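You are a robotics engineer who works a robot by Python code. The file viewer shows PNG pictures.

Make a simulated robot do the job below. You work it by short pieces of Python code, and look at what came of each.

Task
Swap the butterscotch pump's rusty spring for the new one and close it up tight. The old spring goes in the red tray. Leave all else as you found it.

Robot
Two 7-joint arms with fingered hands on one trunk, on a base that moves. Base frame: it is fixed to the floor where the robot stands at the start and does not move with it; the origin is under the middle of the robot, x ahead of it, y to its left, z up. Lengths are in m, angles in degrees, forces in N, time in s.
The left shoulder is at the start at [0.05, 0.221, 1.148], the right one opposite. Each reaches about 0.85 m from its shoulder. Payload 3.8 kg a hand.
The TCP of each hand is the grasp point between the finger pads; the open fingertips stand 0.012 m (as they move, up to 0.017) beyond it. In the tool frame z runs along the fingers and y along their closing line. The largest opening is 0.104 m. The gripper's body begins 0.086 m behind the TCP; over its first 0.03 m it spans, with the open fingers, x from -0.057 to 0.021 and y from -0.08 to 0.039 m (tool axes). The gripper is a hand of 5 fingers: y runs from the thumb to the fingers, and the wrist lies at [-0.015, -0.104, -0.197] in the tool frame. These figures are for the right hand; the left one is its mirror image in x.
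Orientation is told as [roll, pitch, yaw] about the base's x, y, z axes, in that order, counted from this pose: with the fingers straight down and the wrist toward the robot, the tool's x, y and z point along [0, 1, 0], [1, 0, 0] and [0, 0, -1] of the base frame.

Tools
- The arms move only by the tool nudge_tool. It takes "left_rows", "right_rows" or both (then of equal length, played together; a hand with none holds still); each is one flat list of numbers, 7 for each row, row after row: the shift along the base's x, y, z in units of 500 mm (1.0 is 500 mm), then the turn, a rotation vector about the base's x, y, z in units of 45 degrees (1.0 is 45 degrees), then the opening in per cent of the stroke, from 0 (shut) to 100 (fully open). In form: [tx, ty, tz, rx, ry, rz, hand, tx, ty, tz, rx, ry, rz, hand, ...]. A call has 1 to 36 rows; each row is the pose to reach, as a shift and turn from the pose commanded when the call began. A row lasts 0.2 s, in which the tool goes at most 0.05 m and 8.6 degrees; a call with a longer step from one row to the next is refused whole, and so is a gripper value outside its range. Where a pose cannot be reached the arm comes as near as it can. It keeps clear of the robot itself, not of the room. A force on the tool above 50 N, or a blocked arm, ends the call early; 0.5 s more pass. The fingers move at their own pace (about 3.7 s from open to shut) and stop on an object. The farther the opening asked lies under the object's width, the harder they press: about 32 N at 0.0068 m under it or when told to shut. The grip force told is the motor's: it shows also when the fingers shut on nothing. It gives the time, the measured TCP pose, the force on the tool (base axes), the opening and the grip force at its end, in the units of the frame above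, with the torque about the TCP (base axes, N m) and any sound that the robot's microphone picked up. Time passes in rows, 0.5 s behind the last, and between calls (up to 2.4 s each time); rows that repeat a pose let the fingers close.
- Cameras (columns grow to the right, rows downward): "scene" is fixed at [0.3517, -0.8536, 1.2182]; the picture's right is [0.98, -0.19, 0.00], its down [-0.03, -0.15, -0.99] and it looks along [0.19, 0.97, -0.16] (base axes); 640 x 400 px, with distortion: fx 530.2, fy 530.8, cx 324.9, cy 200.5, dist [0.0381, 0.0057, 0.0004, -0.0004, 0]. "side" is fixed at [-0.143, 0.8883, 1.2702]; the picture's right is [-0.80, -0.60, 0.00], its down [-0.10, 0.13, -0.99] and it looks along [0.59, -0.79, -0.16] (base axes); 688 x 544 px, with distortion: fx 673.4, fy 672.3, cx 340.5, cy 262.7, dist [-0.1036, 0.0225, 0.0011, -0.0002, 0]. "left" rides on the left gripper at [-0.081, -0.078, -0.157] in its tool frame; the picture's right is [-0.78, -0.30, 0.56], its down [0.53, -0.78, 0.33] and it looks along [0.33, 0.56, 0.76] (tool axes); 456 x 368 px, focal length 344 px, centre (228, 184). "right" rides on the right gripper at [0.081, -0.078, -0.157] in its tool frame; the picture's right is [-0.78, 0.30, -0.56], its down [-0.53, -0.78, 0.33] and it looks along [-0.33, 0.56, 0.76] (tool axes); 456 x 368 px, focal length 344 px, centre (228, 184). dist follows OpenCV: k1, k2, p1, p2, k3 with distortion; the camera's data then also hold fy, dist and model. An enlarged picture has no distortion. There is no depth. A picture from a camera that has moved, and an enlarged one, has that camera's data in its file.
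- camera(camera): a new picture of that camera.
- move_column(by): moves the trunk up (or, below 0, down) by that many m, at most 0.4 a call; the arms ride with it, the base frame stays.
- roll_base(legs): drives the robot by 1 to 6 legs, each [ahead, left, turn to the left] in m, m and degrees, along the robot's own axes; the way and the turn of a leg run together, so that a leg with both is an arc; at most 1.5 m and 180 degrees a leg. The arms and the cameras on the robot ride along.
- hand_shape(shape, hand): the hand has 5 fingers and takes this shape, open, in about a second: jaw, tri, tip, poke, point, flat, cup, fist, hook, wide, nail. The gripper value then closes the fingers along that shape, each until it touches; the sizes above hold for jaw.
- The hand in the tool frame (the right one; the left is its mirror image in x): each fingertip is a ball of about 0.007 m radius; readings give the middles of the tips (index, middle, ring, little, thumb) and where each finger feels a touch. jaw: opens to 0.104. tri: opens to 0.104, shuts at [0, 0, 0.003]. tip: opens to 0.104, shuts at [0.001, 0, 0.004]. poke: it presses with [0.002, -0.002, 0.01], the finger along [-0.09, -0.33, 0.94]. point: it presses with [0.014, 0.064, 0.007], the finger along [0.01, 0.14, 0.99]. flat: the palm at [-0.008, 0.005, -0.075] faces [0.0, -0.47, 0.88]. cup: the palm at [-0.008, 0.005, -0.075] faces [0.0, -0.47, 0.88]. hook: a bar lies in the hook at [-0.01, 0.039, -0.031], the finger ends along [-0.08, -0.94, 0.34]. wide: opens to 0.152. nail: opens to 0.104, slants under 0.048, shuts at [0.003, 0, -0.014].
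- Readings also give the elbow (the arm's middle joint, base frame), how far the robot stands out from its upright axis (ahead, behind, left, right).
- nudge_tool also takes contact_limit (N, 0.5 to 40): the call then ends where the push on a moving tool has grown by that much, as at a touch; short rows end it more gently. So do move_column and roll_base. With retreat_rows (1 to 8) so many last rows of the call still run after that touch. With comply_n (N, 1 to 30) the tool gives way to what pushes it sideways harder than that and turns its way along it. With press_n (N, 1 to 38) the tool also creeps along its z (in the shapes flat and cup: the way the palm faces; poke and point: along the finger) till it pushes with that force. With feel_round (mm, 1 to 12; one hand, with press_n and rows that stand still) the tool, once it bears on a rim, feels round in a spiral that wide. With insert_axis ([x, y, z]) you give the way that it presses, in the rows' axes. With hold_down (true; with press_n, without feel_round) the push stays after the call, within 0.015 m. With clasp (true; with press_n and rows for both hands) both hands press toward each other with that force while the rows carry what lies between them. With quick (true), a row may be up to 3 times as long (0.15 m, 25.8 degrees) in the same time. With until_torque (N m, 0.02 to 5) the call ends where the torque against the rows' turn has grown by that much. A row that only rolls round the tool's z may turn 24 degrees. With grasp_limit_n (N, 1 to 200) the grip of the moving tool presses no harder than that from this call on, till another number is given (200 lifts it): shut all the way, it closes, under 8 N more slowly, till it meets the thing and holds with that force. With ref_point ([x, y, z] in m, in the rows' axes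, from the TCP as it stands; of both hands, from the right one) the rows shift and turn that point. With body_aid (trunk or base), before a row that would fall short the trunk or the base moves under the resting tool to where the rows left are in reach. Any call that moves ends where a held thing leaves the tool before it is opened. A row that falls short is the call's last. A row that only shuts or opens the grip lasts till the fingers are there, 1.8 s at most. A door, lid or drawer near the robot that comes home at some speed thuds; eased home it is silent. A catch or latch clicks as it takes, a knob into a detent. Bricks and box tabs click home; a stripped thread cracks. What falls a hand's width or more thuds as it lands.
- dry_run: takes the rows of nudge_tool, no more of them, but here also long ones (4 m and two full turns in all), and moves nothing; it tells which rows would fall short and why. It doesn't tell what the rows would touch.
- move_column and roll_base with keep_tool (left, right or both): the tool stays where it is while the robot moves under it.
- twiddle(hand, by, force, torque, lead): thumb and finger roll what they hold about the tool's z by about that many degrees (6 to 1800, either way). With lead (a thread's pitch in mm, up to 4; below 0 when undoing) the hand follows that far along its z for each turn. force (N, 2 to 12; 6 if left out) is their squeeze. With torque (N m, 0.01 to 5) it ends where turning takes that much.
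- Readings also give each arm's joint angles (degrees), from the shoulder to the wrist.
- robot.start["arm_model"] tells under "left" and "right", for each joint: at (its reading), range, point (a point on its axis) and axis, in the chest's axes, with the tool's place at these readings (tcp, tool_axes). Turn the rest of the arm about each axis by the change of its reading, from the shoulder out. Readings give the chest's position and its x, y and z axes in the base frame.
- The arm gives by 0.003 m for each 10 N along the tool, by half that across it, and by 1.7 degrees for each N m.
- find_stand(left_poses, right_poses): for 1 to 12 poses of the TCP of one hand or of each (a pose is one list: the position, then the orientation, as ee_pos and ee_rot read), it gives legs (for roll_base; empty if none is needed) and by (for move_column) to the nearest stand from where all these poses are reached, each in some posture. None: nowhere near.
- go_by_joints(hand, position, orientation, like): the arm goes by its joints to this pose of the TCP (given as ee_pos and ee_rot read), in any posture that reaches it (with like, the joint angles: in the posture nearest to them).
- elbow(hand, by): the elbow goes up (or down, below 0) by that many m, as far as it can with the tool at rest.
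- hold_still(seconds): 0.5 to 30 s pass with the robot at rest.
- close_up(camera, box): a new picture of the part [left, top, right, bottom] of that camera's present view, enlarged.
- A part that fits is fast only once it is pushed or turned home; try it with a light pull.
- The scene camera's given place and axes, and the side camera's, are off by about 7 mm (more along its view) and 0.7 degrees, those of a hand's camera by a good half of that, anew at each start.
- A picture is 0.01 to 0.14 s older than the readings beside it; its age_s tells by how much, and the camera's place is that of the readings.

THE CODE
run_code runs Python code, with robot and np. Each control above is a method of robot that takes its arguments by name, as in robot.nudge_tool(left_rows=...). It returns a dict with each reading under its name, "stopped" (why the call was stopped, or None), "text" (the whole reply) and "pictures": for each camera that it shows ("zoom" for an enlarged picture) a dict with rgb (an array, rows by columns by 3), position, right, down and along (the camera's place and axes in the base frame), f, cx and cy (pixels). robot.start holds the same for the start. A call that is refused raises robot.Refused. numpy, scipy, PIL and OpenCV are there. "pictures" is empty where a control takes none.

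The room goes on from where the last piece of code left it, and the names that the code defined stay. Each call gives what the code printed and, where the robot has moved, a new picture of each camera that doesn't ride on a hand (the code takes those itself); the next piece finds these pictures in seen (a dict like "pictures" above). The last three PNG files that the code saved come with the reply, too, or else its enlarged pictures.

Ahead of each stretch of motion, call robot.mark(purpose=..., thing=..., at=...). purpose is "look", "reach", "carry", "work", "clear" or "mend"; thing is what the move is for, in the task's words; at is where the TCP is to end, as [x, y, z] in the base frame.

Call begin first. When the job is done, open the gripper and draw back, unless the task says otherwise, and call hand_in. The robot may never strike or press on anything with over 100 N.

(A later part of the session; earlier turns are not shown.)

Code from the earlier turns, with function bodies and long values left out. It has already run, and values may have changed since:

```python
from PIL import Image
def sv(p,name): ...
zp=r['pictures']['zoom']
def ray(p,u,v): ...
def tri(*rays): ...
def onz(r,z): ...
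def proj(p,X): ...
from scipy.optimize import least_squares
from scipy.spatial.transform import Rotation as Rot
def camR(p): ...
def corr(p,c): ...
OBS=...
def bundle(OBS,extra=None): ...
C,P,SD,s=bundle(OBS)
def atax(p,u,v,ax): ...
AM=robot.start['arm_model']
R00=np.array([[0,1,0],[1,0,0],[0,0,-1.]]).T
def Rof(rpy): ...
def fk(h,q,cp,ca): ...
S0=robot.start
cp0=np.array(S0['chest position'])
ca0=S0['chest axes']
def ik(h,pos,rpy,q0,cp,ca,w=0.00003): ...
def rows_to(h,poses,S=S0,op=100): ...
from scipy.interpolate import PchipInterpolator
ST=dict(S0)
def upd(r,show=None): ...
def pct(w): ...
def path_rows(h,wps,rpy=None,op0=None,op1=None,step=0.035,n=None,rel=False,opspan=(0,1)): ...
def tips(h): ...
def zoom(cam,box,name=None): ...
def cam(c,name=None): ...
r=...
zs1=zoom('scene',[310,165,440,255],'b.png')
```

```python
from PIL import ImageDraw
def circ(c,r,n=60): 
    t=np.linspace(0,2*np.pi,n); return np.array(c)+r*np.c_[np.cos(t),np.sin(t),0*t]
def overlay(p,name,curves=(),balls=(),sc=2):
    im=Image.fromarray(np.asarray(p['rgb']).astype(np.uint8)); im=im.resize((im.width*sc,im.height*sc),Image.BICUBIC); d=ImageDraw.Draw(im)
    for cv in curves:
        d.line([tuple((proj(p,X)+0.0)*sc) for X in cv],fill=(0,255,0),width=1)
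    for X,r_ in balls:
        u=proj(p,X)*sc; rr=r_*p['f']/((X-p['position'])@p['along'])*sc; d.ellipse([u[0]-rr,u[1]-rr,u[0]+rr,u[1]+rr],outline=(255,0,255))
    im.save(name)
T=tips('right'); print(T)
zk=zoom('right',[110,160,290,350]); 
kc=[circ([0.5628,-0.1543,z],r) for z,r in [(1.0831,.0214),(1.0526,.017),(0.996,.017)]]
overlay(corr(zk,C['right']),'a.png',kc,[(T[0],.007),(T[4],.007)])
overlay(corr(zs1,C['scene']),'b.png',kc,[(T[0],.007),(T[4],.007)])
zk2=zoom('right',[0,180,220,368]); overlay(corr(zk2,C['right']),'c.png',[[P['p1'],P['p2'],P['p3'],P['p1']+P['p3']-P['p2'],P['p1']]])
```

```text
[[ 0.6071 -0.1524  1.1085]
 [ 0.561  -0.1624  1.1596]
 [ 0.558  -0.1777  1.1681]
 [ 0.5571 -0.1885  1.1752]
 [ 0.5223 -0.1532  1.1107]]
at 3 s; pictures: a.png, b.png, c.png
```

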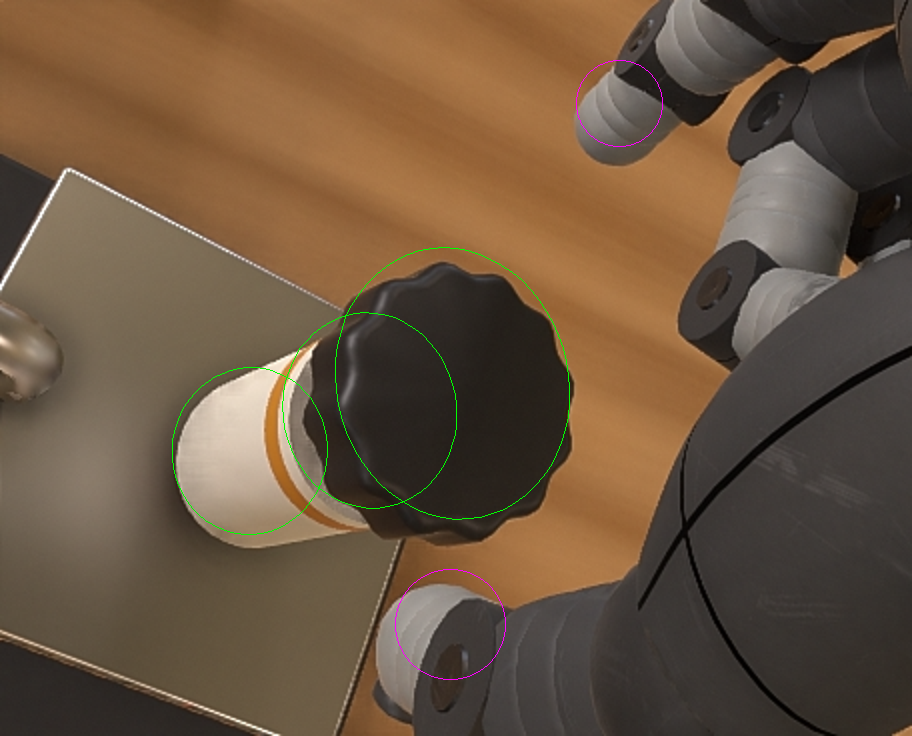

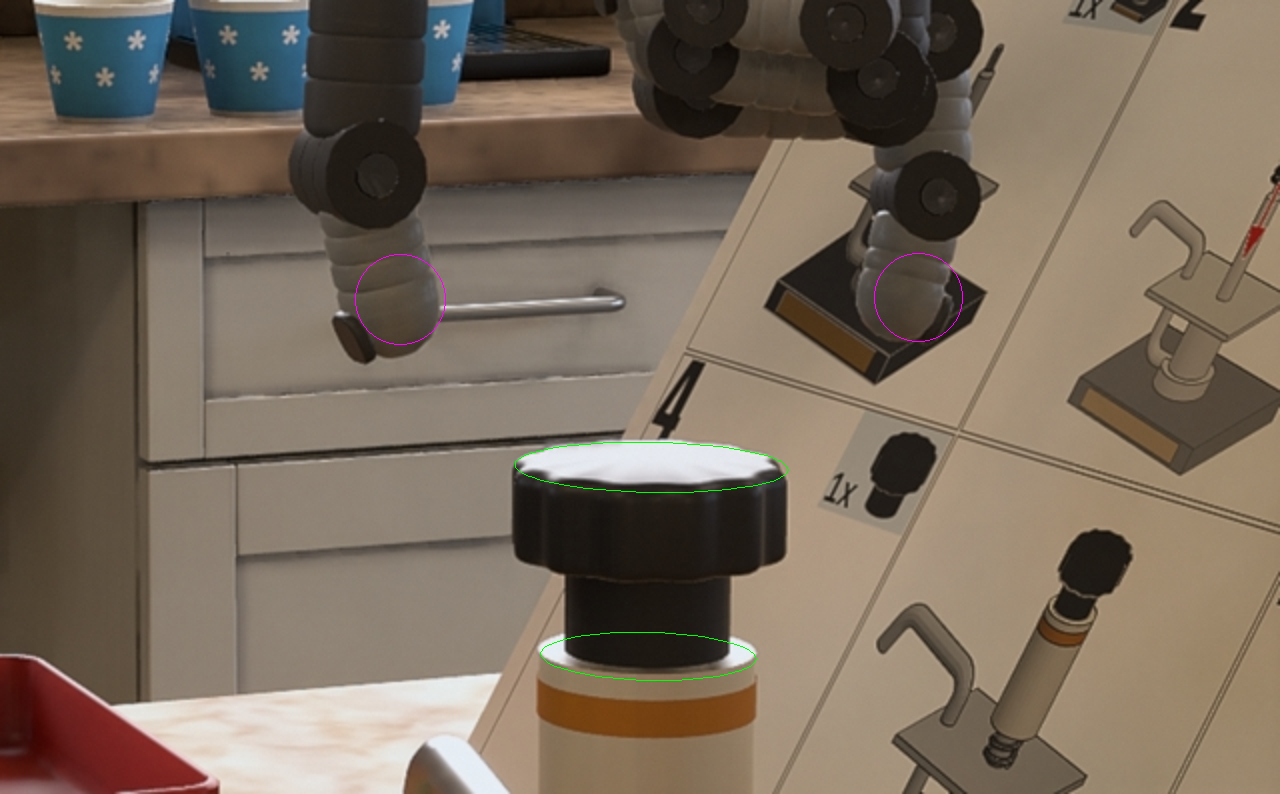

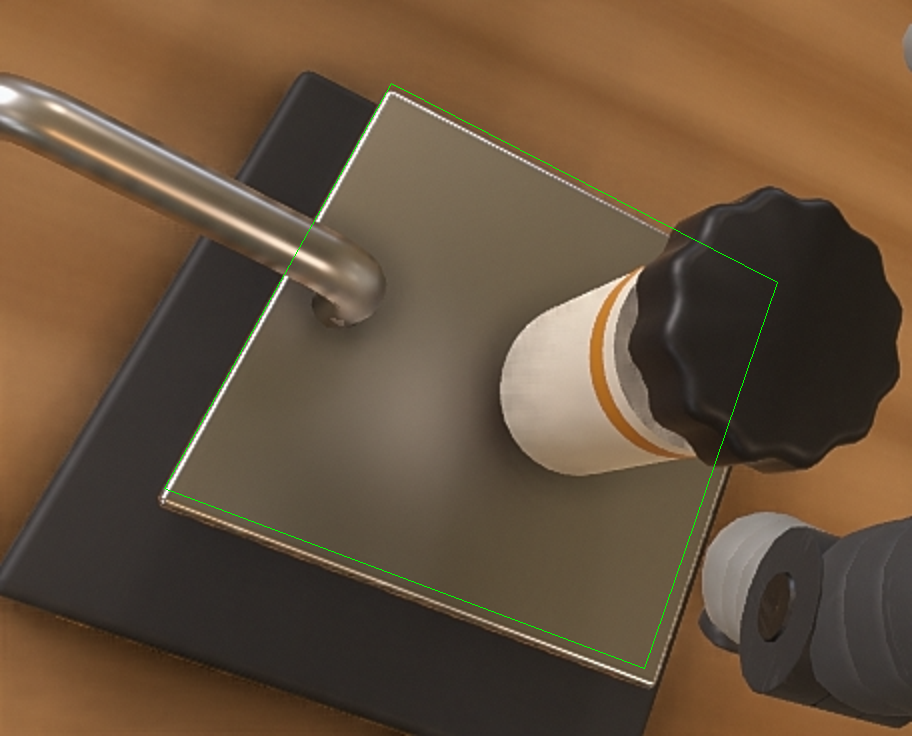

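```python
OBS['p1'].append(('right',zk2,163/2,497/2)); OBS['p2'].append(('right',zk2,652/2,683/2))
OBS['p4']=[('right',zk2,195,46.5),('scene',zp,376,270)]
OBS['knob']=[('right',zk,455/2,398/2),('scene',zs1,325,233)]
OBS['idx1']=[('right',zk,309,61),('scene',zs1,451,149)]
OBS['th1']=[('right',zk,437/2,324),('scene',zs1,195,153)]
T1=T.copy()
def extra(C,X):
    return np.r_[(X['idx1']-T1[0])/0.001,(X['th1']-T1[4])/0.0015,(X['knob']-X['slb'])[:2]/0.0005,(X['p1'][2]-X['p2'][2])/0.0003,(X['p1'][2]-X['p3'][2])/0.0003,(X['p1'][2]-X['p4'][2])/0.0003,(X['g1'][2]-X['g3'][2])/0.0003,(X['g1'][2]-X['g4'][2])/0.0003]
C,P,SD,s=bundle(OBS,extra)
print(C,s.cost)
for n in P: print(n,P[n],SD[n])
print(T1[[0,4]])
```

```text
{'scene': array([ 0.0026, -0.0014,  0.0025,  0.0042,  0.003 ,  0.0009]), 'side': array([-0.0002, -0.0008, -0.0003,  0.0035,  0.0036,  0.0025]), 'left': array([ 0.0004, -0.0011,  0.0018,  0.001 ,  0.0006, -0.0014]), 'right': array([ 0.0003, -0.0017,  0.0031, -0.0006, -0.0011, -0.0025])} 6.563838091706884
sp_top [0.542  0.1012 0.9628] [0.0014 0.0016 0.0014]
sp_bot [0.5426 0.1013 0.9069] [0.0014 0.0018 0.0015]
g1 [0.5785 0.1766 0.9082] [0.0016 0.0019 0.0015]
g3 [0.4707 0.1606 0.9083] [0.0015 0.002  0.0015]
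g4 [0.4901 0.0232 0.9082] [0.0013 0.0017 0.0015]
p1 [ 0.5169 -0.0985  0.979 ] [0.001  0.0012 0.0012]
p2 [ 0.5218 -0.2019  0.979 ] [0.0011 0.0012 0.0012]
p3 [ 0.6113 -0.1973  0.979 ] [0.0014 0.0016 0.0012]
b1 [ 0.5023 -0.2305  0.9168] [0.0012 0.0015 0.0015]
b2 [ 0.6321 -0.226   0.9161] [0.0018 0.0019 0.0021]
b3 [ 0.4963 -0.0863  0.9156] [0.0015 0.002  0.0015]
slb [ 0.5638 -0.155   0.9969] [0.001  0.0011 0.0012]
p4 [ 0.6055 -0.0944  0.979 ] [0.0012 0.0013 0.0012]
knob [ 0.5635 -0.155   1.0833] [0.0009 0.0011 0.0011]
idx1 [ 0.6062 -0.1526  1.1087] [0.0008 0.0008 0.0008]
th1 [ 0.5225 -0.1527  1.11  ] [0.0009 0.0009 0.0009]
[[ 0.6071 -0.1524  1.1085]
 [ 0.5223 -0.1532  1.1107]]
at 3 s; pictures: none, as the robot has not moved
```

```python
r=upd(robot.nudge_tool(right_rows=path_rows('right',[[-0.001,-0.0022,-0.0333]],None,pct(0.07),pct(0.056),n=4,rel=True)),'right')
KB=[335,195,420,300]
k0=zoom('scene',KB,'a.png')
robot.mark(purpose='work',thing="the pump's knob",at=[0.5635,-0.1555,1.085])
r=upd(robot.twiddle(hand='right',by=-360,force=9,lead=-1.5),'right')
k1=zoom('scene',KB,'b.png'); cam('right','c.png');
```

```text
time: 4.5
right_ee_pos: [0.5614, -0.1556, 1.0791]
right_ee_rot: [0.1, 0.0, 0.0]
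right_contact_force: [0.7, -0.3, -0.1]
right_wrist_torque: [0.03, 0.01, 0.0]
right_grip_width: 0.0534
right_finger_force: 0.1
right_shape: tip
right_fingertips: [[0.0004, 0.0354, 0.0043], [-0.009, -0.0036, -0.0468], [-0.0243, -0.0066, -0.0553], [-0.0351, -0.0075, -0.0624], [0.0003, -0.0352, 0.0022]]
right_joint angles: [-33.8, 138.6, 52.1, 103.8, 91.4, -58.5, 59.3]
right_elbow: [0.2197, -0.3982, 1.3113]
right joints allow a turn about the tool's z of: [40.0, -100.0]
chest position: [0.0115, 0.0007, 1.1539]
time: 55.8
right_ee_pos: [0.5633, -0.1545, 1.0821]
right_ee_rot: [-0.2, 0.2, 60.0]
right_contact_force: [0.1, 0.2, 0.2]
right_mean force: [-0.18, 0.07, 0.28]
right_wrist_torque: [-0.03, 0.01, 0.0]
right_grip_width: 0.05
right_finger_force: 0.0
right_shape: tip
right_fingertips: [[-0.0001, 0.0312, 0.0038], [-0.008, -0.0027, -0.0485], [-0.0253, -0.0074, -0.0559], [-0.0363, -0.0073, -0.0629], [0.0004, -0.0329, 0.0031]]
right_joint angles: [-46.4, 133.6, 61.6, 86.9, 131.3, -57.5, -30.7]
right_elbow: [0.2383, -0.4155, 1.2656]
chest position: [0.0115, 0.0007, 1.1539]
fingers rolled: -360.0
strokes: 6
at 56 s; pictures: scene, side, a.png, b.png, c.png
```

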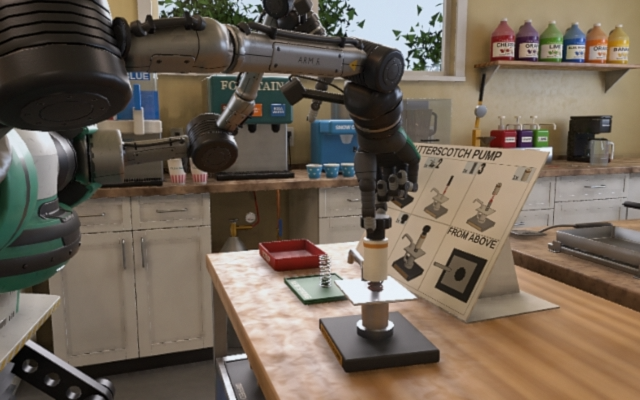

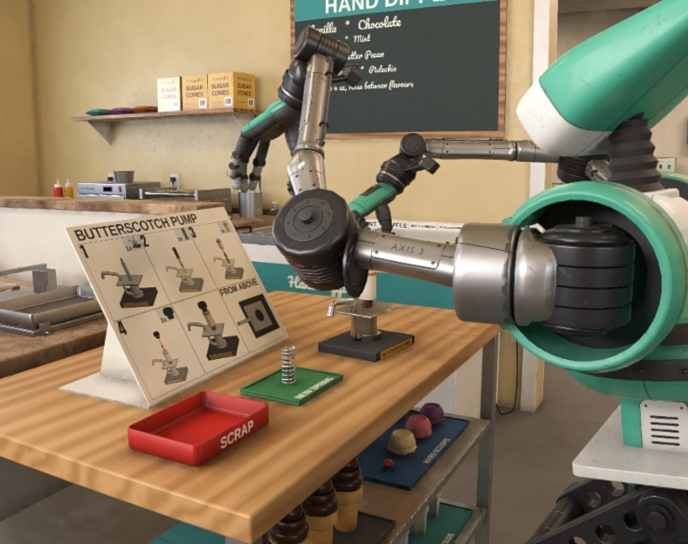

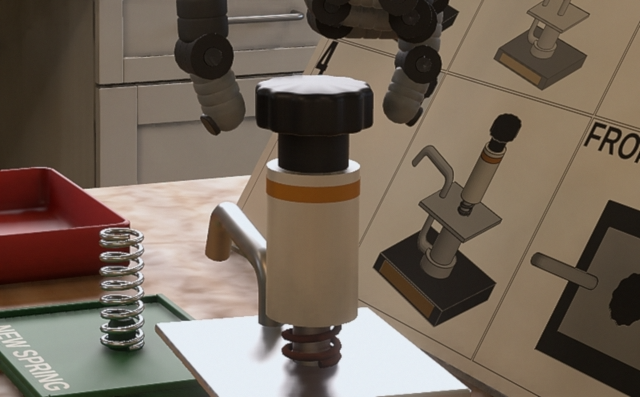

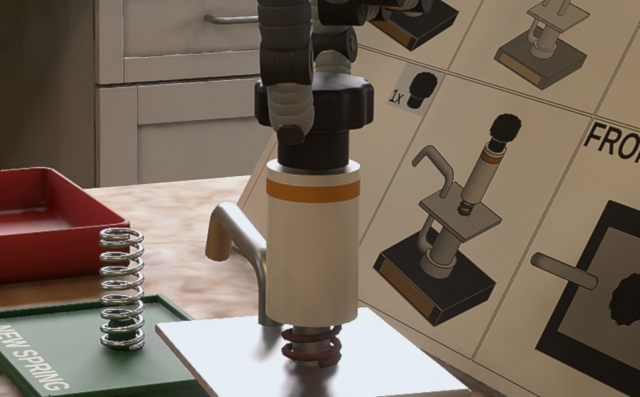

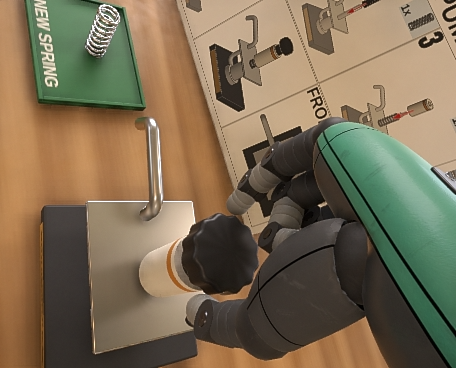

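```python
def gray(p): return np.asarray(p['rgb']).astype(float).mean(2)
for nm,(u0,u1,v0,v1) in {'head bottom':(352,362,118,142),'top':(352,362,68,98),'neck bot':(305,322,160,182),'sleeve bot':(335,345,312,332)}.items():
    print(nm); 
    for k in (k0,k1): print(gray(k)[v0:v1,u0:u1].mean(1).round(0).astype(int))
im=np.hstack([np.asarray(k['rgb'])[60:220,240:390] for k in (k0,k1)]).astype(np.uint8)
Image.fromarray(im).resize((1200,640),Image.BICUBIC).save('a.png')
zk3=zoom('right',[70,180,290,368]); S3=dict(ST); T=tips('right')
kc=[circ([0.5635,-0.155,z],r) for z,r in [(1.0845,.0214),(1.0535,.017),(0.997,.017)]]
overlay(corr(zk3,C['right']),'b.png',kc+[[P[k] for k in ('p1','p2','p3','p4','p1')]],[(T[0],.007),(T[4],.007)])
zg3=zoom('right',[15,0,165,120]); 
overlay(corr(zg3,C['right']),'c.png',[circ(P['sp_top'],.011),circ(P['sp_bot'],.011),[P['g3'],P['g4']]])
```

```text
head bottom
[ 23  23  22  22  23  23  22  22  22  22  22  24  31  45  80 122 139 134
 134 134 134 134 133 133]
[ 21  22  21  22  22  22  22  21  20  22  52 112 144 137 136 136 136 136
 136 137 136 136 136 137]
top
[128 128 128 129 129 129 129 129 129 128 132 150 190 219 216 216 216 215
 210 209 200 179 156 101  49  36  34  28  26  26]
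[131 131 131 132 132 133 132 133 156 185 186 185 184 179 171 168 164 155
 142  91  38  27  26  22  21  22  22  22  22  22]
neck bot
[ 20  20  20  20  20  20  20  20  19  20  19  17  24  46  49  74 102 101
 100 100 100 100]
[ 19  19  19  19  19  19  19  19  18  21  27  29  30  29  31  73 102  99
  98  98  99  99]
sleeve bot
[ 92  93  93  93  94  94  95  96  95  97  97 109 137 129 112 114 116 120
 136 148]
[ 96  97  97  97  98  98  98  99  99 101 101 113 138 127 113 115 116 122
 139 151]
at 56 s; pictures: a.png, b.png, c.png
```

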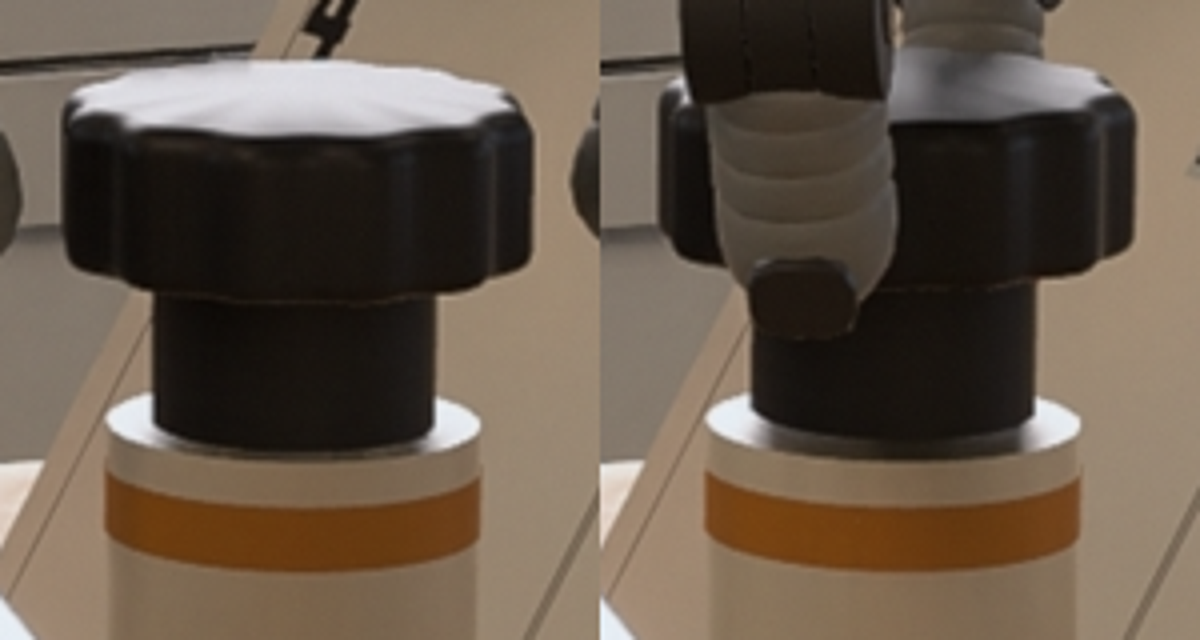

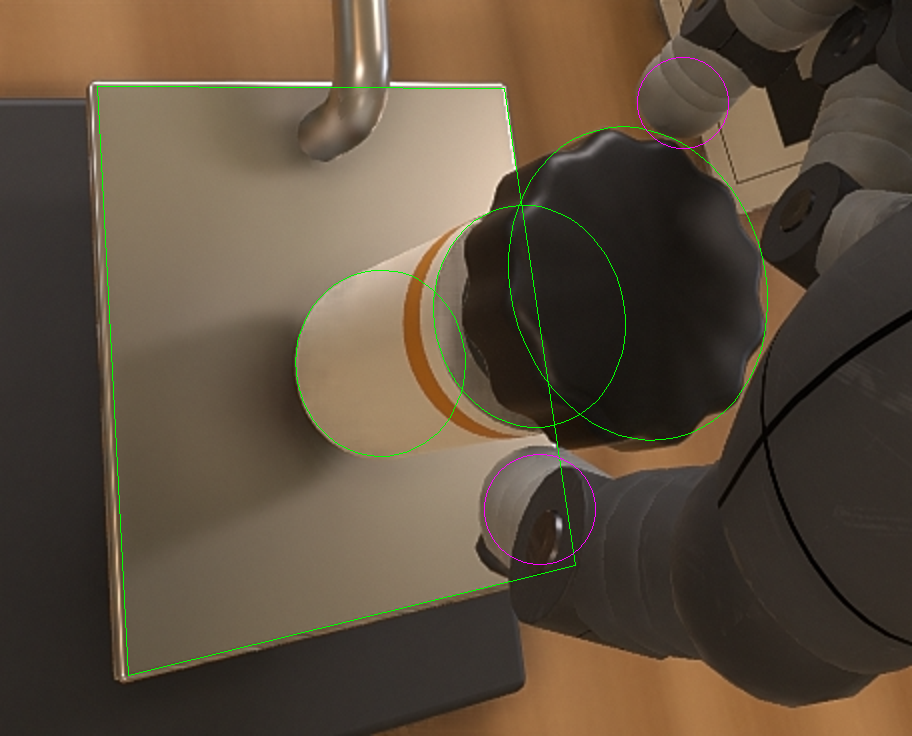

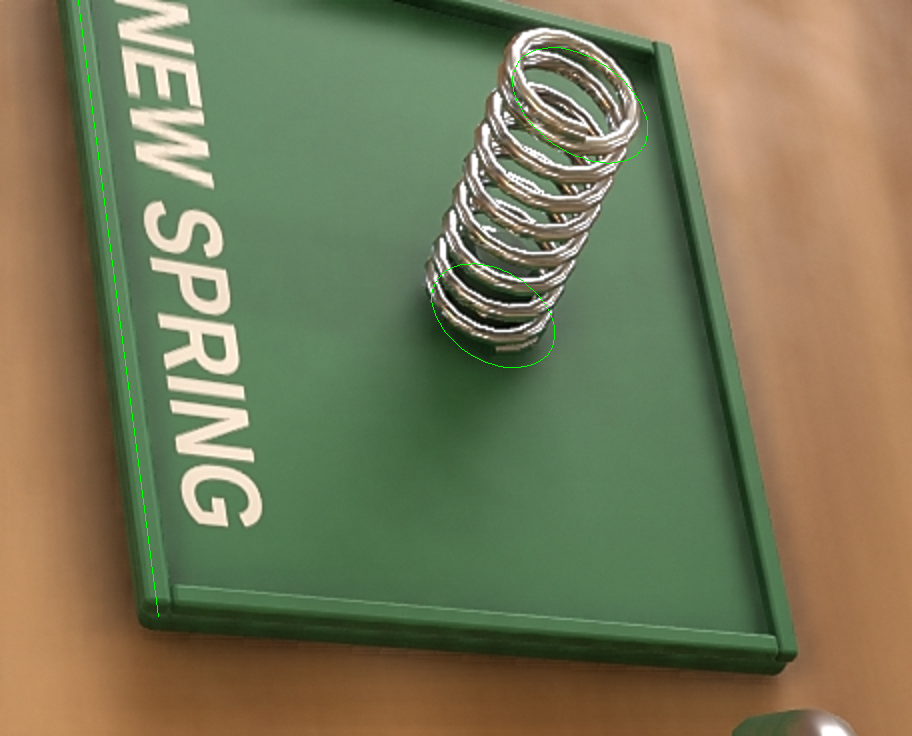

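```python
r=upd(robot.nudge_tool(right_rows=sum([[0.0006/0.5*t,0,0,0,0,-60/45*t,pct(0.052)] for t in (0.2,0.5,0.8,1.0)],[])),'right')
r=upd(robot.twiddle(hand='right',by=-1080,force=9,lead=-1.25),'right')
k2=zoom('scene',KB,'b.png'); cam('right','c.png');
```

```text
time: 57.0
right_ee_pos: [0.5635, -0.1545, 1.0821]
right_ee_rot: [0.0, 0.0, -0.1]
right_contact_force: [-0.4, -0.2, -0.5]
right_wrist_torque: [-0.03, 0.01, 0.02]
right_grip_width: 0.052
right_finger_force: 0.1
right_shape: tip
right_fingertips: [[0.0004, 0.0333, 0.0041], [-0.0076, -0.0038, -0.0472], [-0.0243, -0.0072, -0.0544], [-0.0358, -0.0075, -0.0605], [0.0004, -0.0329, 0.0031]]
right_joint angles: [-31.8, 140.2, 49.8, 103.5, 93.3, -57.1, 59.1]
right_elbow: [0.2159, -0.3896, 1.3187]
right joints allow a turn about the tool's z of: [40.0, -100.0]
chest position: [0.0117, 0.0008, 1.1534]
time: 126.2
right_ee_pos: [0.5612, -0.1536, 1.0843]
right_ee_rot: [-0.5, 0.1, 80.1]
right_contact_force: [0.4, -0.1, 0.2]
right_mean force: [-0.48, 0.33, -0.1]
right_wrist_torque: [-0.02, 0.02, 0.01]
right_grip_width: 0.0454
right_finger_force: 0.0
right_shape: tip
right_fingertips: [[0.0, 0.0292, 0.004], [-0.0078, -0.0038, -0.0484], [-0.0254, -0.0066, -0.0581], [-0.0358, -0.0083, -0.064], [-0.0005, -0.0306, 0.0028]]
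right_joint angles: [-52.7, 137.6, 67.3, 75.8, 140.1, -70.0, -54.9]
right_elbow: [0.2615, -0.3987, 1.2534]
chest position: [0.0117, 0.0007, 1.1535]
fingers rolled: -500.0
strokes: 8
at 126 s; pictures: scene, side, b.png, c.png
```

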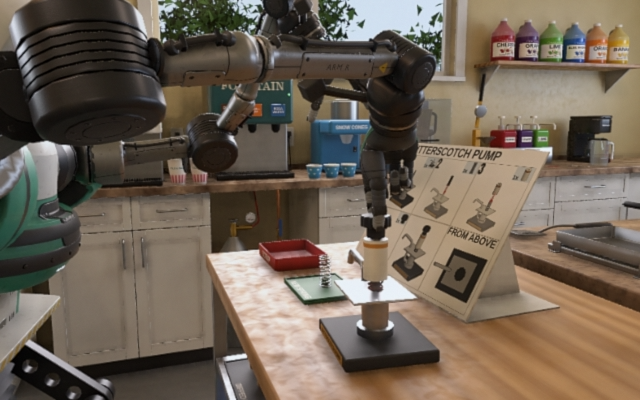

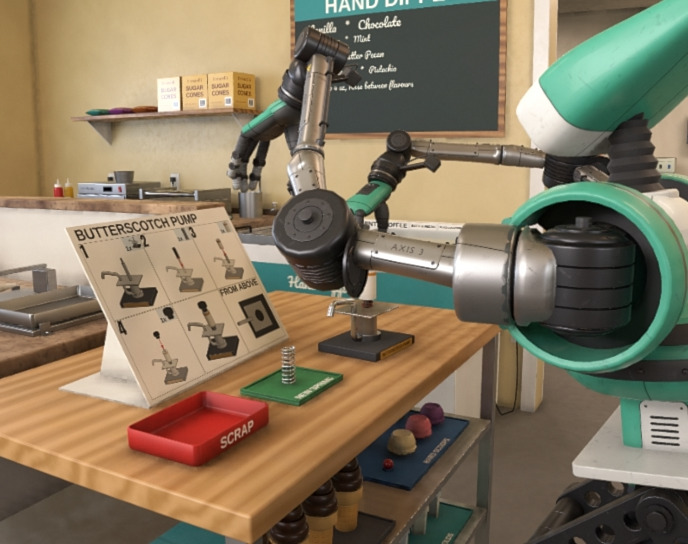

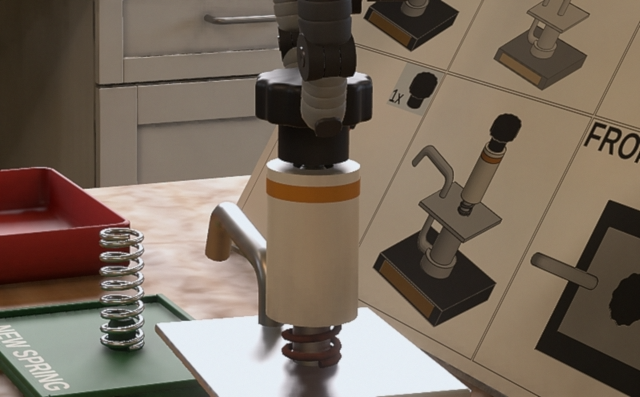

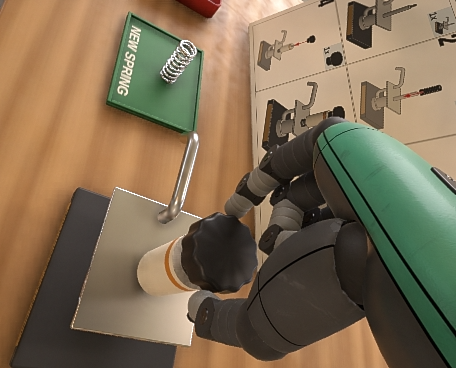

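```python
print(r['stopped']); print(r['text']); print([k for k in r])
im=np.hstack([np.asarray(k['rgb'])[55:215,240:390] for k in (k0,k1,k2)]).astype(np.uint8)
Image.fromarray(im).resize((1350,480),Image.BICUBIC).save('a.png')
for k in (k0,k1,k2): print(gray(k)[116:138,352:362].mean(1).round(0).astype(int))
for k in (k0,k1,k2): print(gray(k)[150:175,335:342].mean(1).round(0).astype(int))
zoom('scene',[345,205,410,255],'b.png'); zk4=zoom('right',[70,180,290,368],'c.png'); S4=dict(ST); zg4=zoom('right',[90,0,240,140])
```

```text
None
time: 126.2
left_ee_pos: [0.5739, 0.0871, 1.2222]
left_ee_rot: [0.0, 0.0, 0.0]
left_contact_force: [0.7, -0.2, 0.1]
left_mean force: [-0.12, 0.22, 0.05]
left_wrist_torque: [-0.03, -0.01, -0.03]
left_grip_width: 0.1037
left_finger_force: 0.1
left_shape: jaw
left_fingertips: [[-0.0059, 0.0587, 0.0032], [0.0105, 0.0591, 0.0038], [0.0273, 0.0596, 0.0005], [0.0434, 0.0567, -0.0202], [-0.0004, -0.0592, 0.0023]]
left_joint angles: [98.1, 13.7, -38.5, 79.9, 42.4, -115.2, 37.7]
left_elbow: [0.3382, 0.2729, 1.1688]
right_ee_pos: [0.5612, -0.1536, 1.0843]
right_ee_rot: [-0.5, 0.1, 80.1]
right_contact_force: [0.4, -0.1, 0.2]
right_mean force: [-0.48, 0.33, -0.1]
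right_wrist_torque: [-0.02, 0.02, 0.01]
right_grip_width: 0.0454
right_finger_force: 0.0
right_shape: tip
right_fingertips: [[0.0, 0.0292, 0.004], [-0.0078, -0.0038, -0.0484], [-0.0254, -0.0066, -0.0581], [-0.0358, -0.0083, -0.064], [-0.0005, -0.0306, 0.0028]]
right_joint angles: [-52.7, 137.6, 67.3, 75.8, 140.1, -70.0, -54.9]
right_elbow: [0.2615, -0.3987, 1.2534]
trunk travel left (down, up): [-0.226, 0.23]
robot x, y, heading: [0.0023, 0.0006, 0.2]
stands out: [0.65, 0.316, 0.349, 0.473]
chest position: [0.0117, 0.0007, 1.1535]
chest axes: [[0.9902, 0.0, -0.1399], [0.0, 1.0, 0.0001], [0.1399, 0.0, 0.9902]]
fingers rolled: -500.0
strokes: 8
['stopped', 'text', 'time', 'left_ee_pos', 'left_ee_rot', 'left_contact_force', 'left_mean force', 'left_wrist_torque', 'left_grip_width', 'left_finger_force', 'left_shape', 'left_fingertips', 'left_joint angles', 'left_elbow', 'right_ee_pos', 'right_ee_rot', 'right_contact_force', 'right_mean force', 'right_wrist_torque', 'right_grip_width', 'right_finger_force', 'right_shape', 'right_fingertips', 'right_joint angles', 'right_elbow', 'trunk travel left (down, up)', 'robot x, y, heading', 'stands out', 'chest position', 'chest axes', 'fingers rolled', 'strokes', 'pictures']
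[ 23  23  23  23  22  22  23  23  22  22  22  22  22  24  31  45  80 122
 139 134 134 134]
[ 21  21  21  22  21  22  22  22  22  21  20  22  52 112 144 137 136 136
 136 136 136 137]
[ 29  28  29  28  28  30  47  70  90  99 101 106 116 131 137 136 136 136
 136 136 136 136]
[24 24 23 24 24 24 24 24 25 24 24 24 23 23 23 23 23 23 23 22 26 50 64 60
 83]
[24 25 25 25 24 25 25 25 25 25 24 25 25 24 25 25 24 29 48 54 48 43 40 45
 81]
[ 25  25  25  26  25  26  26  26  26  26  26  25  53 123 161 150 141 132
 115  94  73  63  67  71  92]
at 126 s; pictures: a.png, b.png, c.png
```

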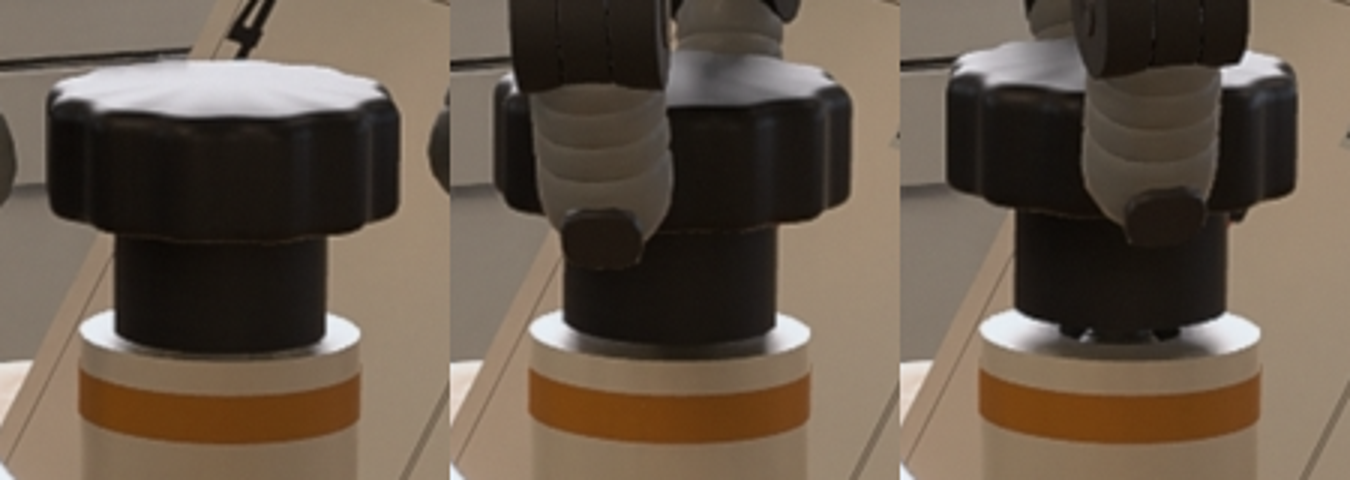

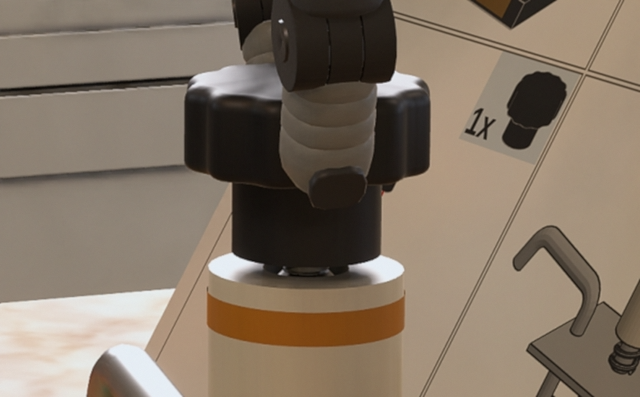

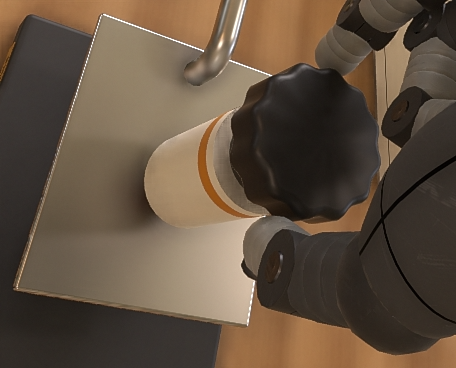

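```python
r=upd(robot.nudge_tool(right_rows=sum([[0,0,0,0,0,-80/45*t,pct(0.052)] for t in (0,0.15,0.38,0.62,0.85,1.0)],[])),'right')
r=upd(robot.twiddle(hand='right',by=-480,force=9,lead=-1.25),'right'); print(r['stopped'])
k3=zoom('scene',KB,'b.png'); cam('right','c.png');
```

```text
time: 128.3
right_ee_pos: [0.5621, -0.1548, 1.0833]
right_ee_rot: [-0.5, 0.0, 0.3]
right_contact_force: [-0.3, 0.2, 0.5]
right_wrist_torque: [0.01, 0.03, -0.03]
right_grip_width: 0.0513
right_finger_force: 0.2
right_shape: tip
right_fingertips: [[-0.0006, 0.0331, 0.0041], [-0.0078, -0.0038, -0.0468], [-0.0247, -0.0071, -0.0554], [-0.0359, -0.0078, -0.0611], [0.0009, -0.0338, 0.0029]]
right_joint angles: [-31.9, 140.0, 50.4, 103.3, 93.3, -57.7, 58.3]
right_elbow: [0.2185, -0.3906, 1.317]
right joints allow a turn about the tool's z of: [40.0, -100.0]
chest position: [0.0105, 0.0006, 1.1536]
time: 158.6
right_ee_pos: [0.5639, -0.1548, 1.089]
right_ee_rot: [-0.1, 0.2, 80.2]
right_contact_force: [0.3, -0.9, 0.4]
right_wrist_torque: [0.01, 0.01, -0.01]
right_grip_width: 0.0364
right_finger_force: 8.7
right_shape: tip
right_fingertips: [[0.0001, 0.0244, 0.0038], [-0.0088, -0.0017, -0.059], [-0.0252, -0.0034, -0.0668], [-0.037, -0.0057, -0.0702], [-0.0016, -0.0272, 0.0034]]
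right_touch: [[-0.0014, 0.0199, 0.0041], -, -, -, [0.0001, -0.0222, 0.0024]]
right_joint angles: [-53.8, 137.7, 69.6, 75.0, 139.0, -71.4, -54.1]
right_elbow: [0.2626, -0.3988, 1.2482]
chest position: [0.0107, 0.0008, 1.1536]
fingers rolled: -260.0
strokes: 4
stopped: it has come off its thread and is still held
it has come off its thread and is still held
at 159 s; pictures: scene, side, b.png, c.png
```

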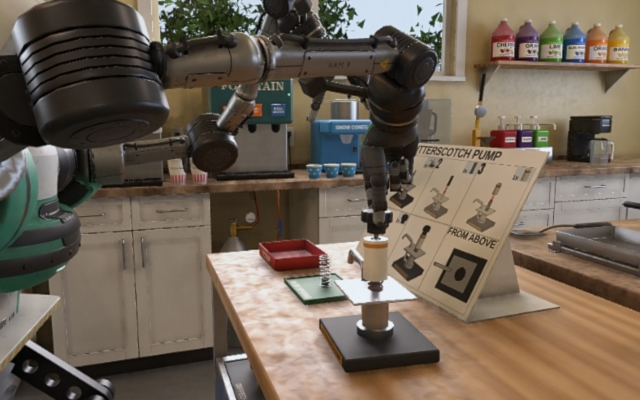

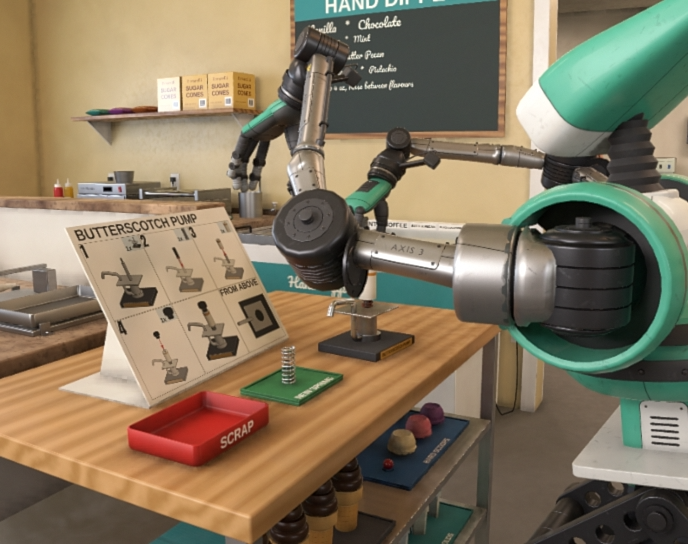

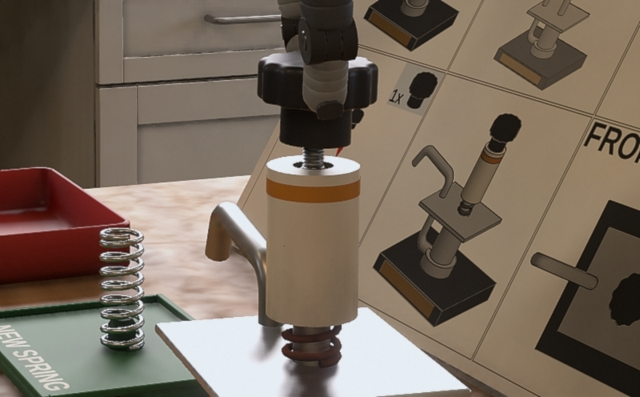

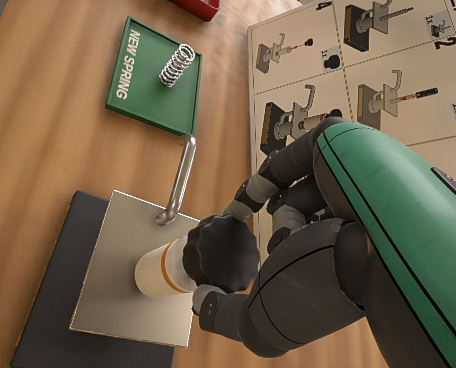

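```python
S5=dict(ST); zk5=zoom('right',[70,180,290,368]); KB2=[345,205,410,255]; k3b=zoom('scene',KB2,'a.png')
sc=corr(zoom('scene',[190,230,400,400]),C['scene'])
robot.mark(purpose='carry',thing="the pump's knob",at=[0.614,-0.375,1.119])
rows=sum([[0,0,z/0.5,0,0,0,0] for z in (0.003,0.008,0.014,0.021)],[])
for t in (0.05,0.17,0.35,0.55,0.74,0.89,0.97,1.0): rows+=[0.05*t/0.5,-0.22*t/0.5,min(0.03,0.026+t*0.03)/0.5,0,0,0,0]
r=upd(robot.nudge_tool(right_rows=rows,grasp_limit_n=9),'right')
zk6=zoom('right',[70,180,290,368]); k4b=zoom('scene',KB2,'b.png'); R6=cam('right','c.png')
sd=corr(S0['pictures']['side'],C['side']); sn=corr(S0['pictures']['scene'],C['scene'])
print('table edge',onz(ray(sn,207,256),0.9),onz(ray(sn,280,398),0.9),onz(ray(sd,250,514),0.9),onz(ray(sd,497,325),0.9))
```

```text
time: 161.6
right_ee_pos: [0.6044, -0.3505, 1.1193]
right_ee_rot: [-0.7, 0.3, 80.1]
right_contact_force: [-0.3, -0.6, -1.0]
right_wrist_torque: [0.05, 0.02, -0.02]
right_grip_width: 0.0364
right_finger_force: 9.3
right_shape: tip
right_fingertips: [[0.0001, 0.0244, 0.0038], [-0.0088, -0.0017, -0.059], [-0.0252, -0.0034, -0.0668], [-0.037, -0.0057, -0.0702], [-0.0016, -0.0272, 0.0034]]
right_touch: [[-0.0006, 0.02, 0.0036], -, -, -, [0.0, -0.0221, 0.0029]]
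right_joint angles: [-64.1, 146.5, 87.2, 21.7, 126.9, -104.0, -82.4]
right_elbow: [0.2996, -0.3591, 1.2267]
right hand out of reach, approached as far as the arm can: row 11 (row 11: joint 1, 2 at its end (1 is at the shoulder); short by 0.019 m and 0.0 degrees)
right joints allow a turn about the tool's z of: [170.0, 0.0]
chest position: [0.0108, 0.0008, 1.1532]
table edge [0.3162 0.3962 0.9   ] [ 0.4139 -0.2797  0.9   ] [0.3196 0.4216 0.9   ] [ 0.4316 -0.465   0.9   ]
at 162 s; pictures: scene, side, a.png, b.png, c.png
```

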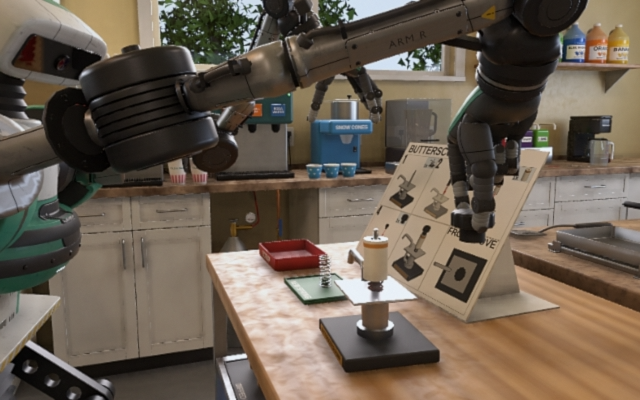

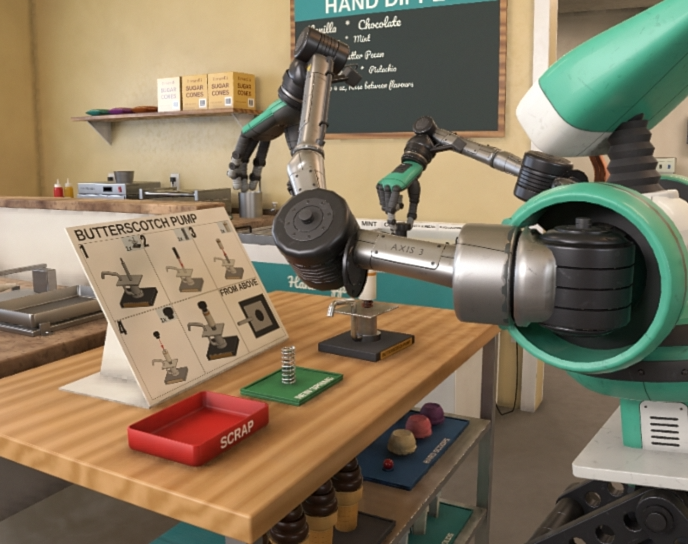

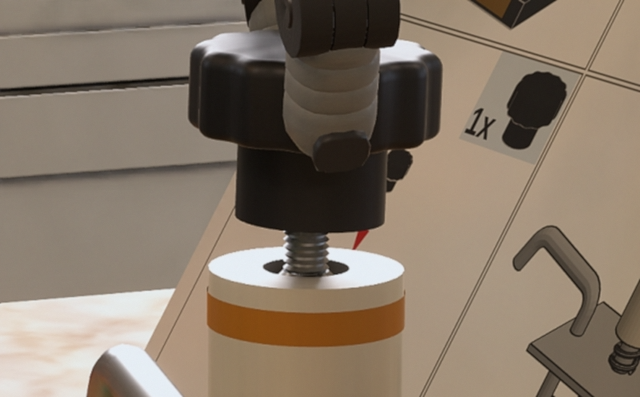

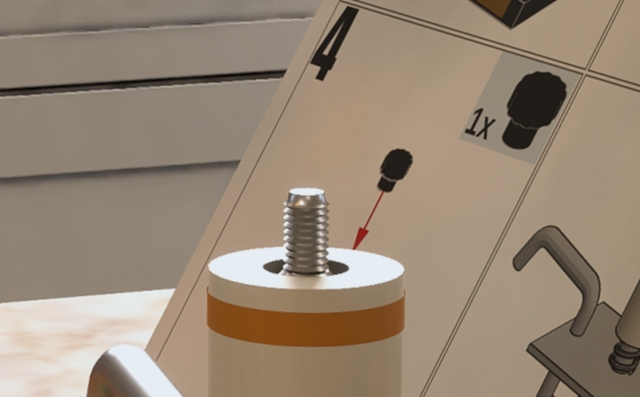

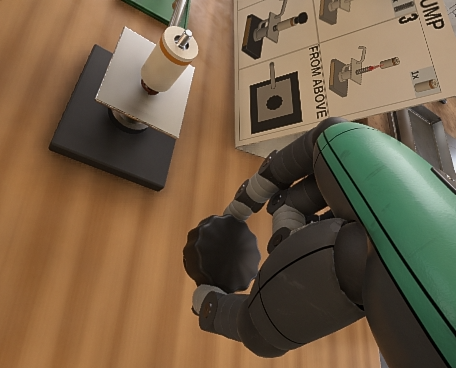

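```python
zR6=zoom('right',[110,0,250,115]); 
robot.mark(purpose='reach',thing="the pump's sleeve",at=[0.5635,-0.155,1.043])
upd(robot.hand_shape(shape='tri',hand='left'),'left')
rows=path_rows('left',[[0.565,-0.10,1.135],[0.5635,-0.155,1.088]],[0,0,-30],100,pct(0.056),step=0.045)
print(robot.dry_run(left_rows=rows)['text'])
LC=np.array(ST['left_ee_pos'])+np.array(rows[-7:-4])*0.5
r=upd(robot.nudge_tool(left_rows=rows),'left')
L1=cam('left','a.png'); S6=dict(ST); TL1=tips('left')
zs6=zoom('scene',[325,185,430,265])
overlay(corr(zs6,C['scene']),'b.png',[circ([0.5635,-0.155,1.0535],.017)],[(TL1[i],.007) for i in (0,1,4)])
zl6=zoom('left',[160,160,370,350])
overlay(corr(zl6,C['left']),'c.png',[circ([0.5635,-0.155,1.0535],.017),circ([0.5635,-0.155,1.067],.003),[P[k] for k in ('p1','p2','p3','p4','p1')]],[(TL1[i],.007) for i in (0,1,4)])
```

```text
time: 162.5
left_ee_pos: [0.5739, 0.087, 1.2222]
left_ee_rot: [0.0, 0.0, 0.0]
left_contact_force: [0.9, -0.3, -0.3]
left_wrist_torque: [-0.01, 0.01, -0.01]
left_grip_width: 0.1022
left_finger_force: 0.0
left_shape: tri
left_fingertips: [[-0.0087, 0.058, 0.0027], [0.0089, 0.0589, 0.0039], [0.0248, -0.0081, -0.0514], [0.0352, -0.0091, -0.056], [-0.0004, -0.0592, 0.0023]]
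left_joint angles: [98.3, 13.8, -38.7, 79.8, 42.6, -115.2, 37.8]
left_elbow: [0.3377, 0.2726, 1.1703]
chest position: [0.011, 0.0007, 1.1532]
every row is in reach
left fingertips at the last pose, as now bent (base frame): [[0.609, -0.192, 1.085], [0.619, -0.178, 1.084], [0.569, -0.13, 1.139], [0.573, -0.12, 1.144], [0.512, -0.127, 1.086]]
time: 164.8
left_ee_pos: [0.5631, -0.1554, 1.0878]
left_ee_rot: [-0.1, 0.2, -29.9]
left_contact_force: [-0.5, 0.0, 0.5]
left_wrist_torque: [-0.01, -0.03, -0.01]
left_grip_width: 0.0573
left_finger_force: 1.6
left_shape: tri
left_fingertips: [[-0.0093, 0.0354, 0.0043], [0.0086, 0.0343, 0.0045], [0.0248, -0.0073, -0.0544], [0.036, -0.0085, -0.0622], [-0.0003, -0.0366, 0.0032]]
left_joint angles: [101.1, -1.8, -68.9, 67.1, 62.3, -80.8, 36.3]
left_elbow: [0.342, 0.182, 1.1744]
left joints allow a turn about the tool's z of: [60.0, -60.0]
chest position: [0.0108, 0.0006, 1.1535]
at 165 s; pictures: scene, side, a.png, b.png, c.png
```

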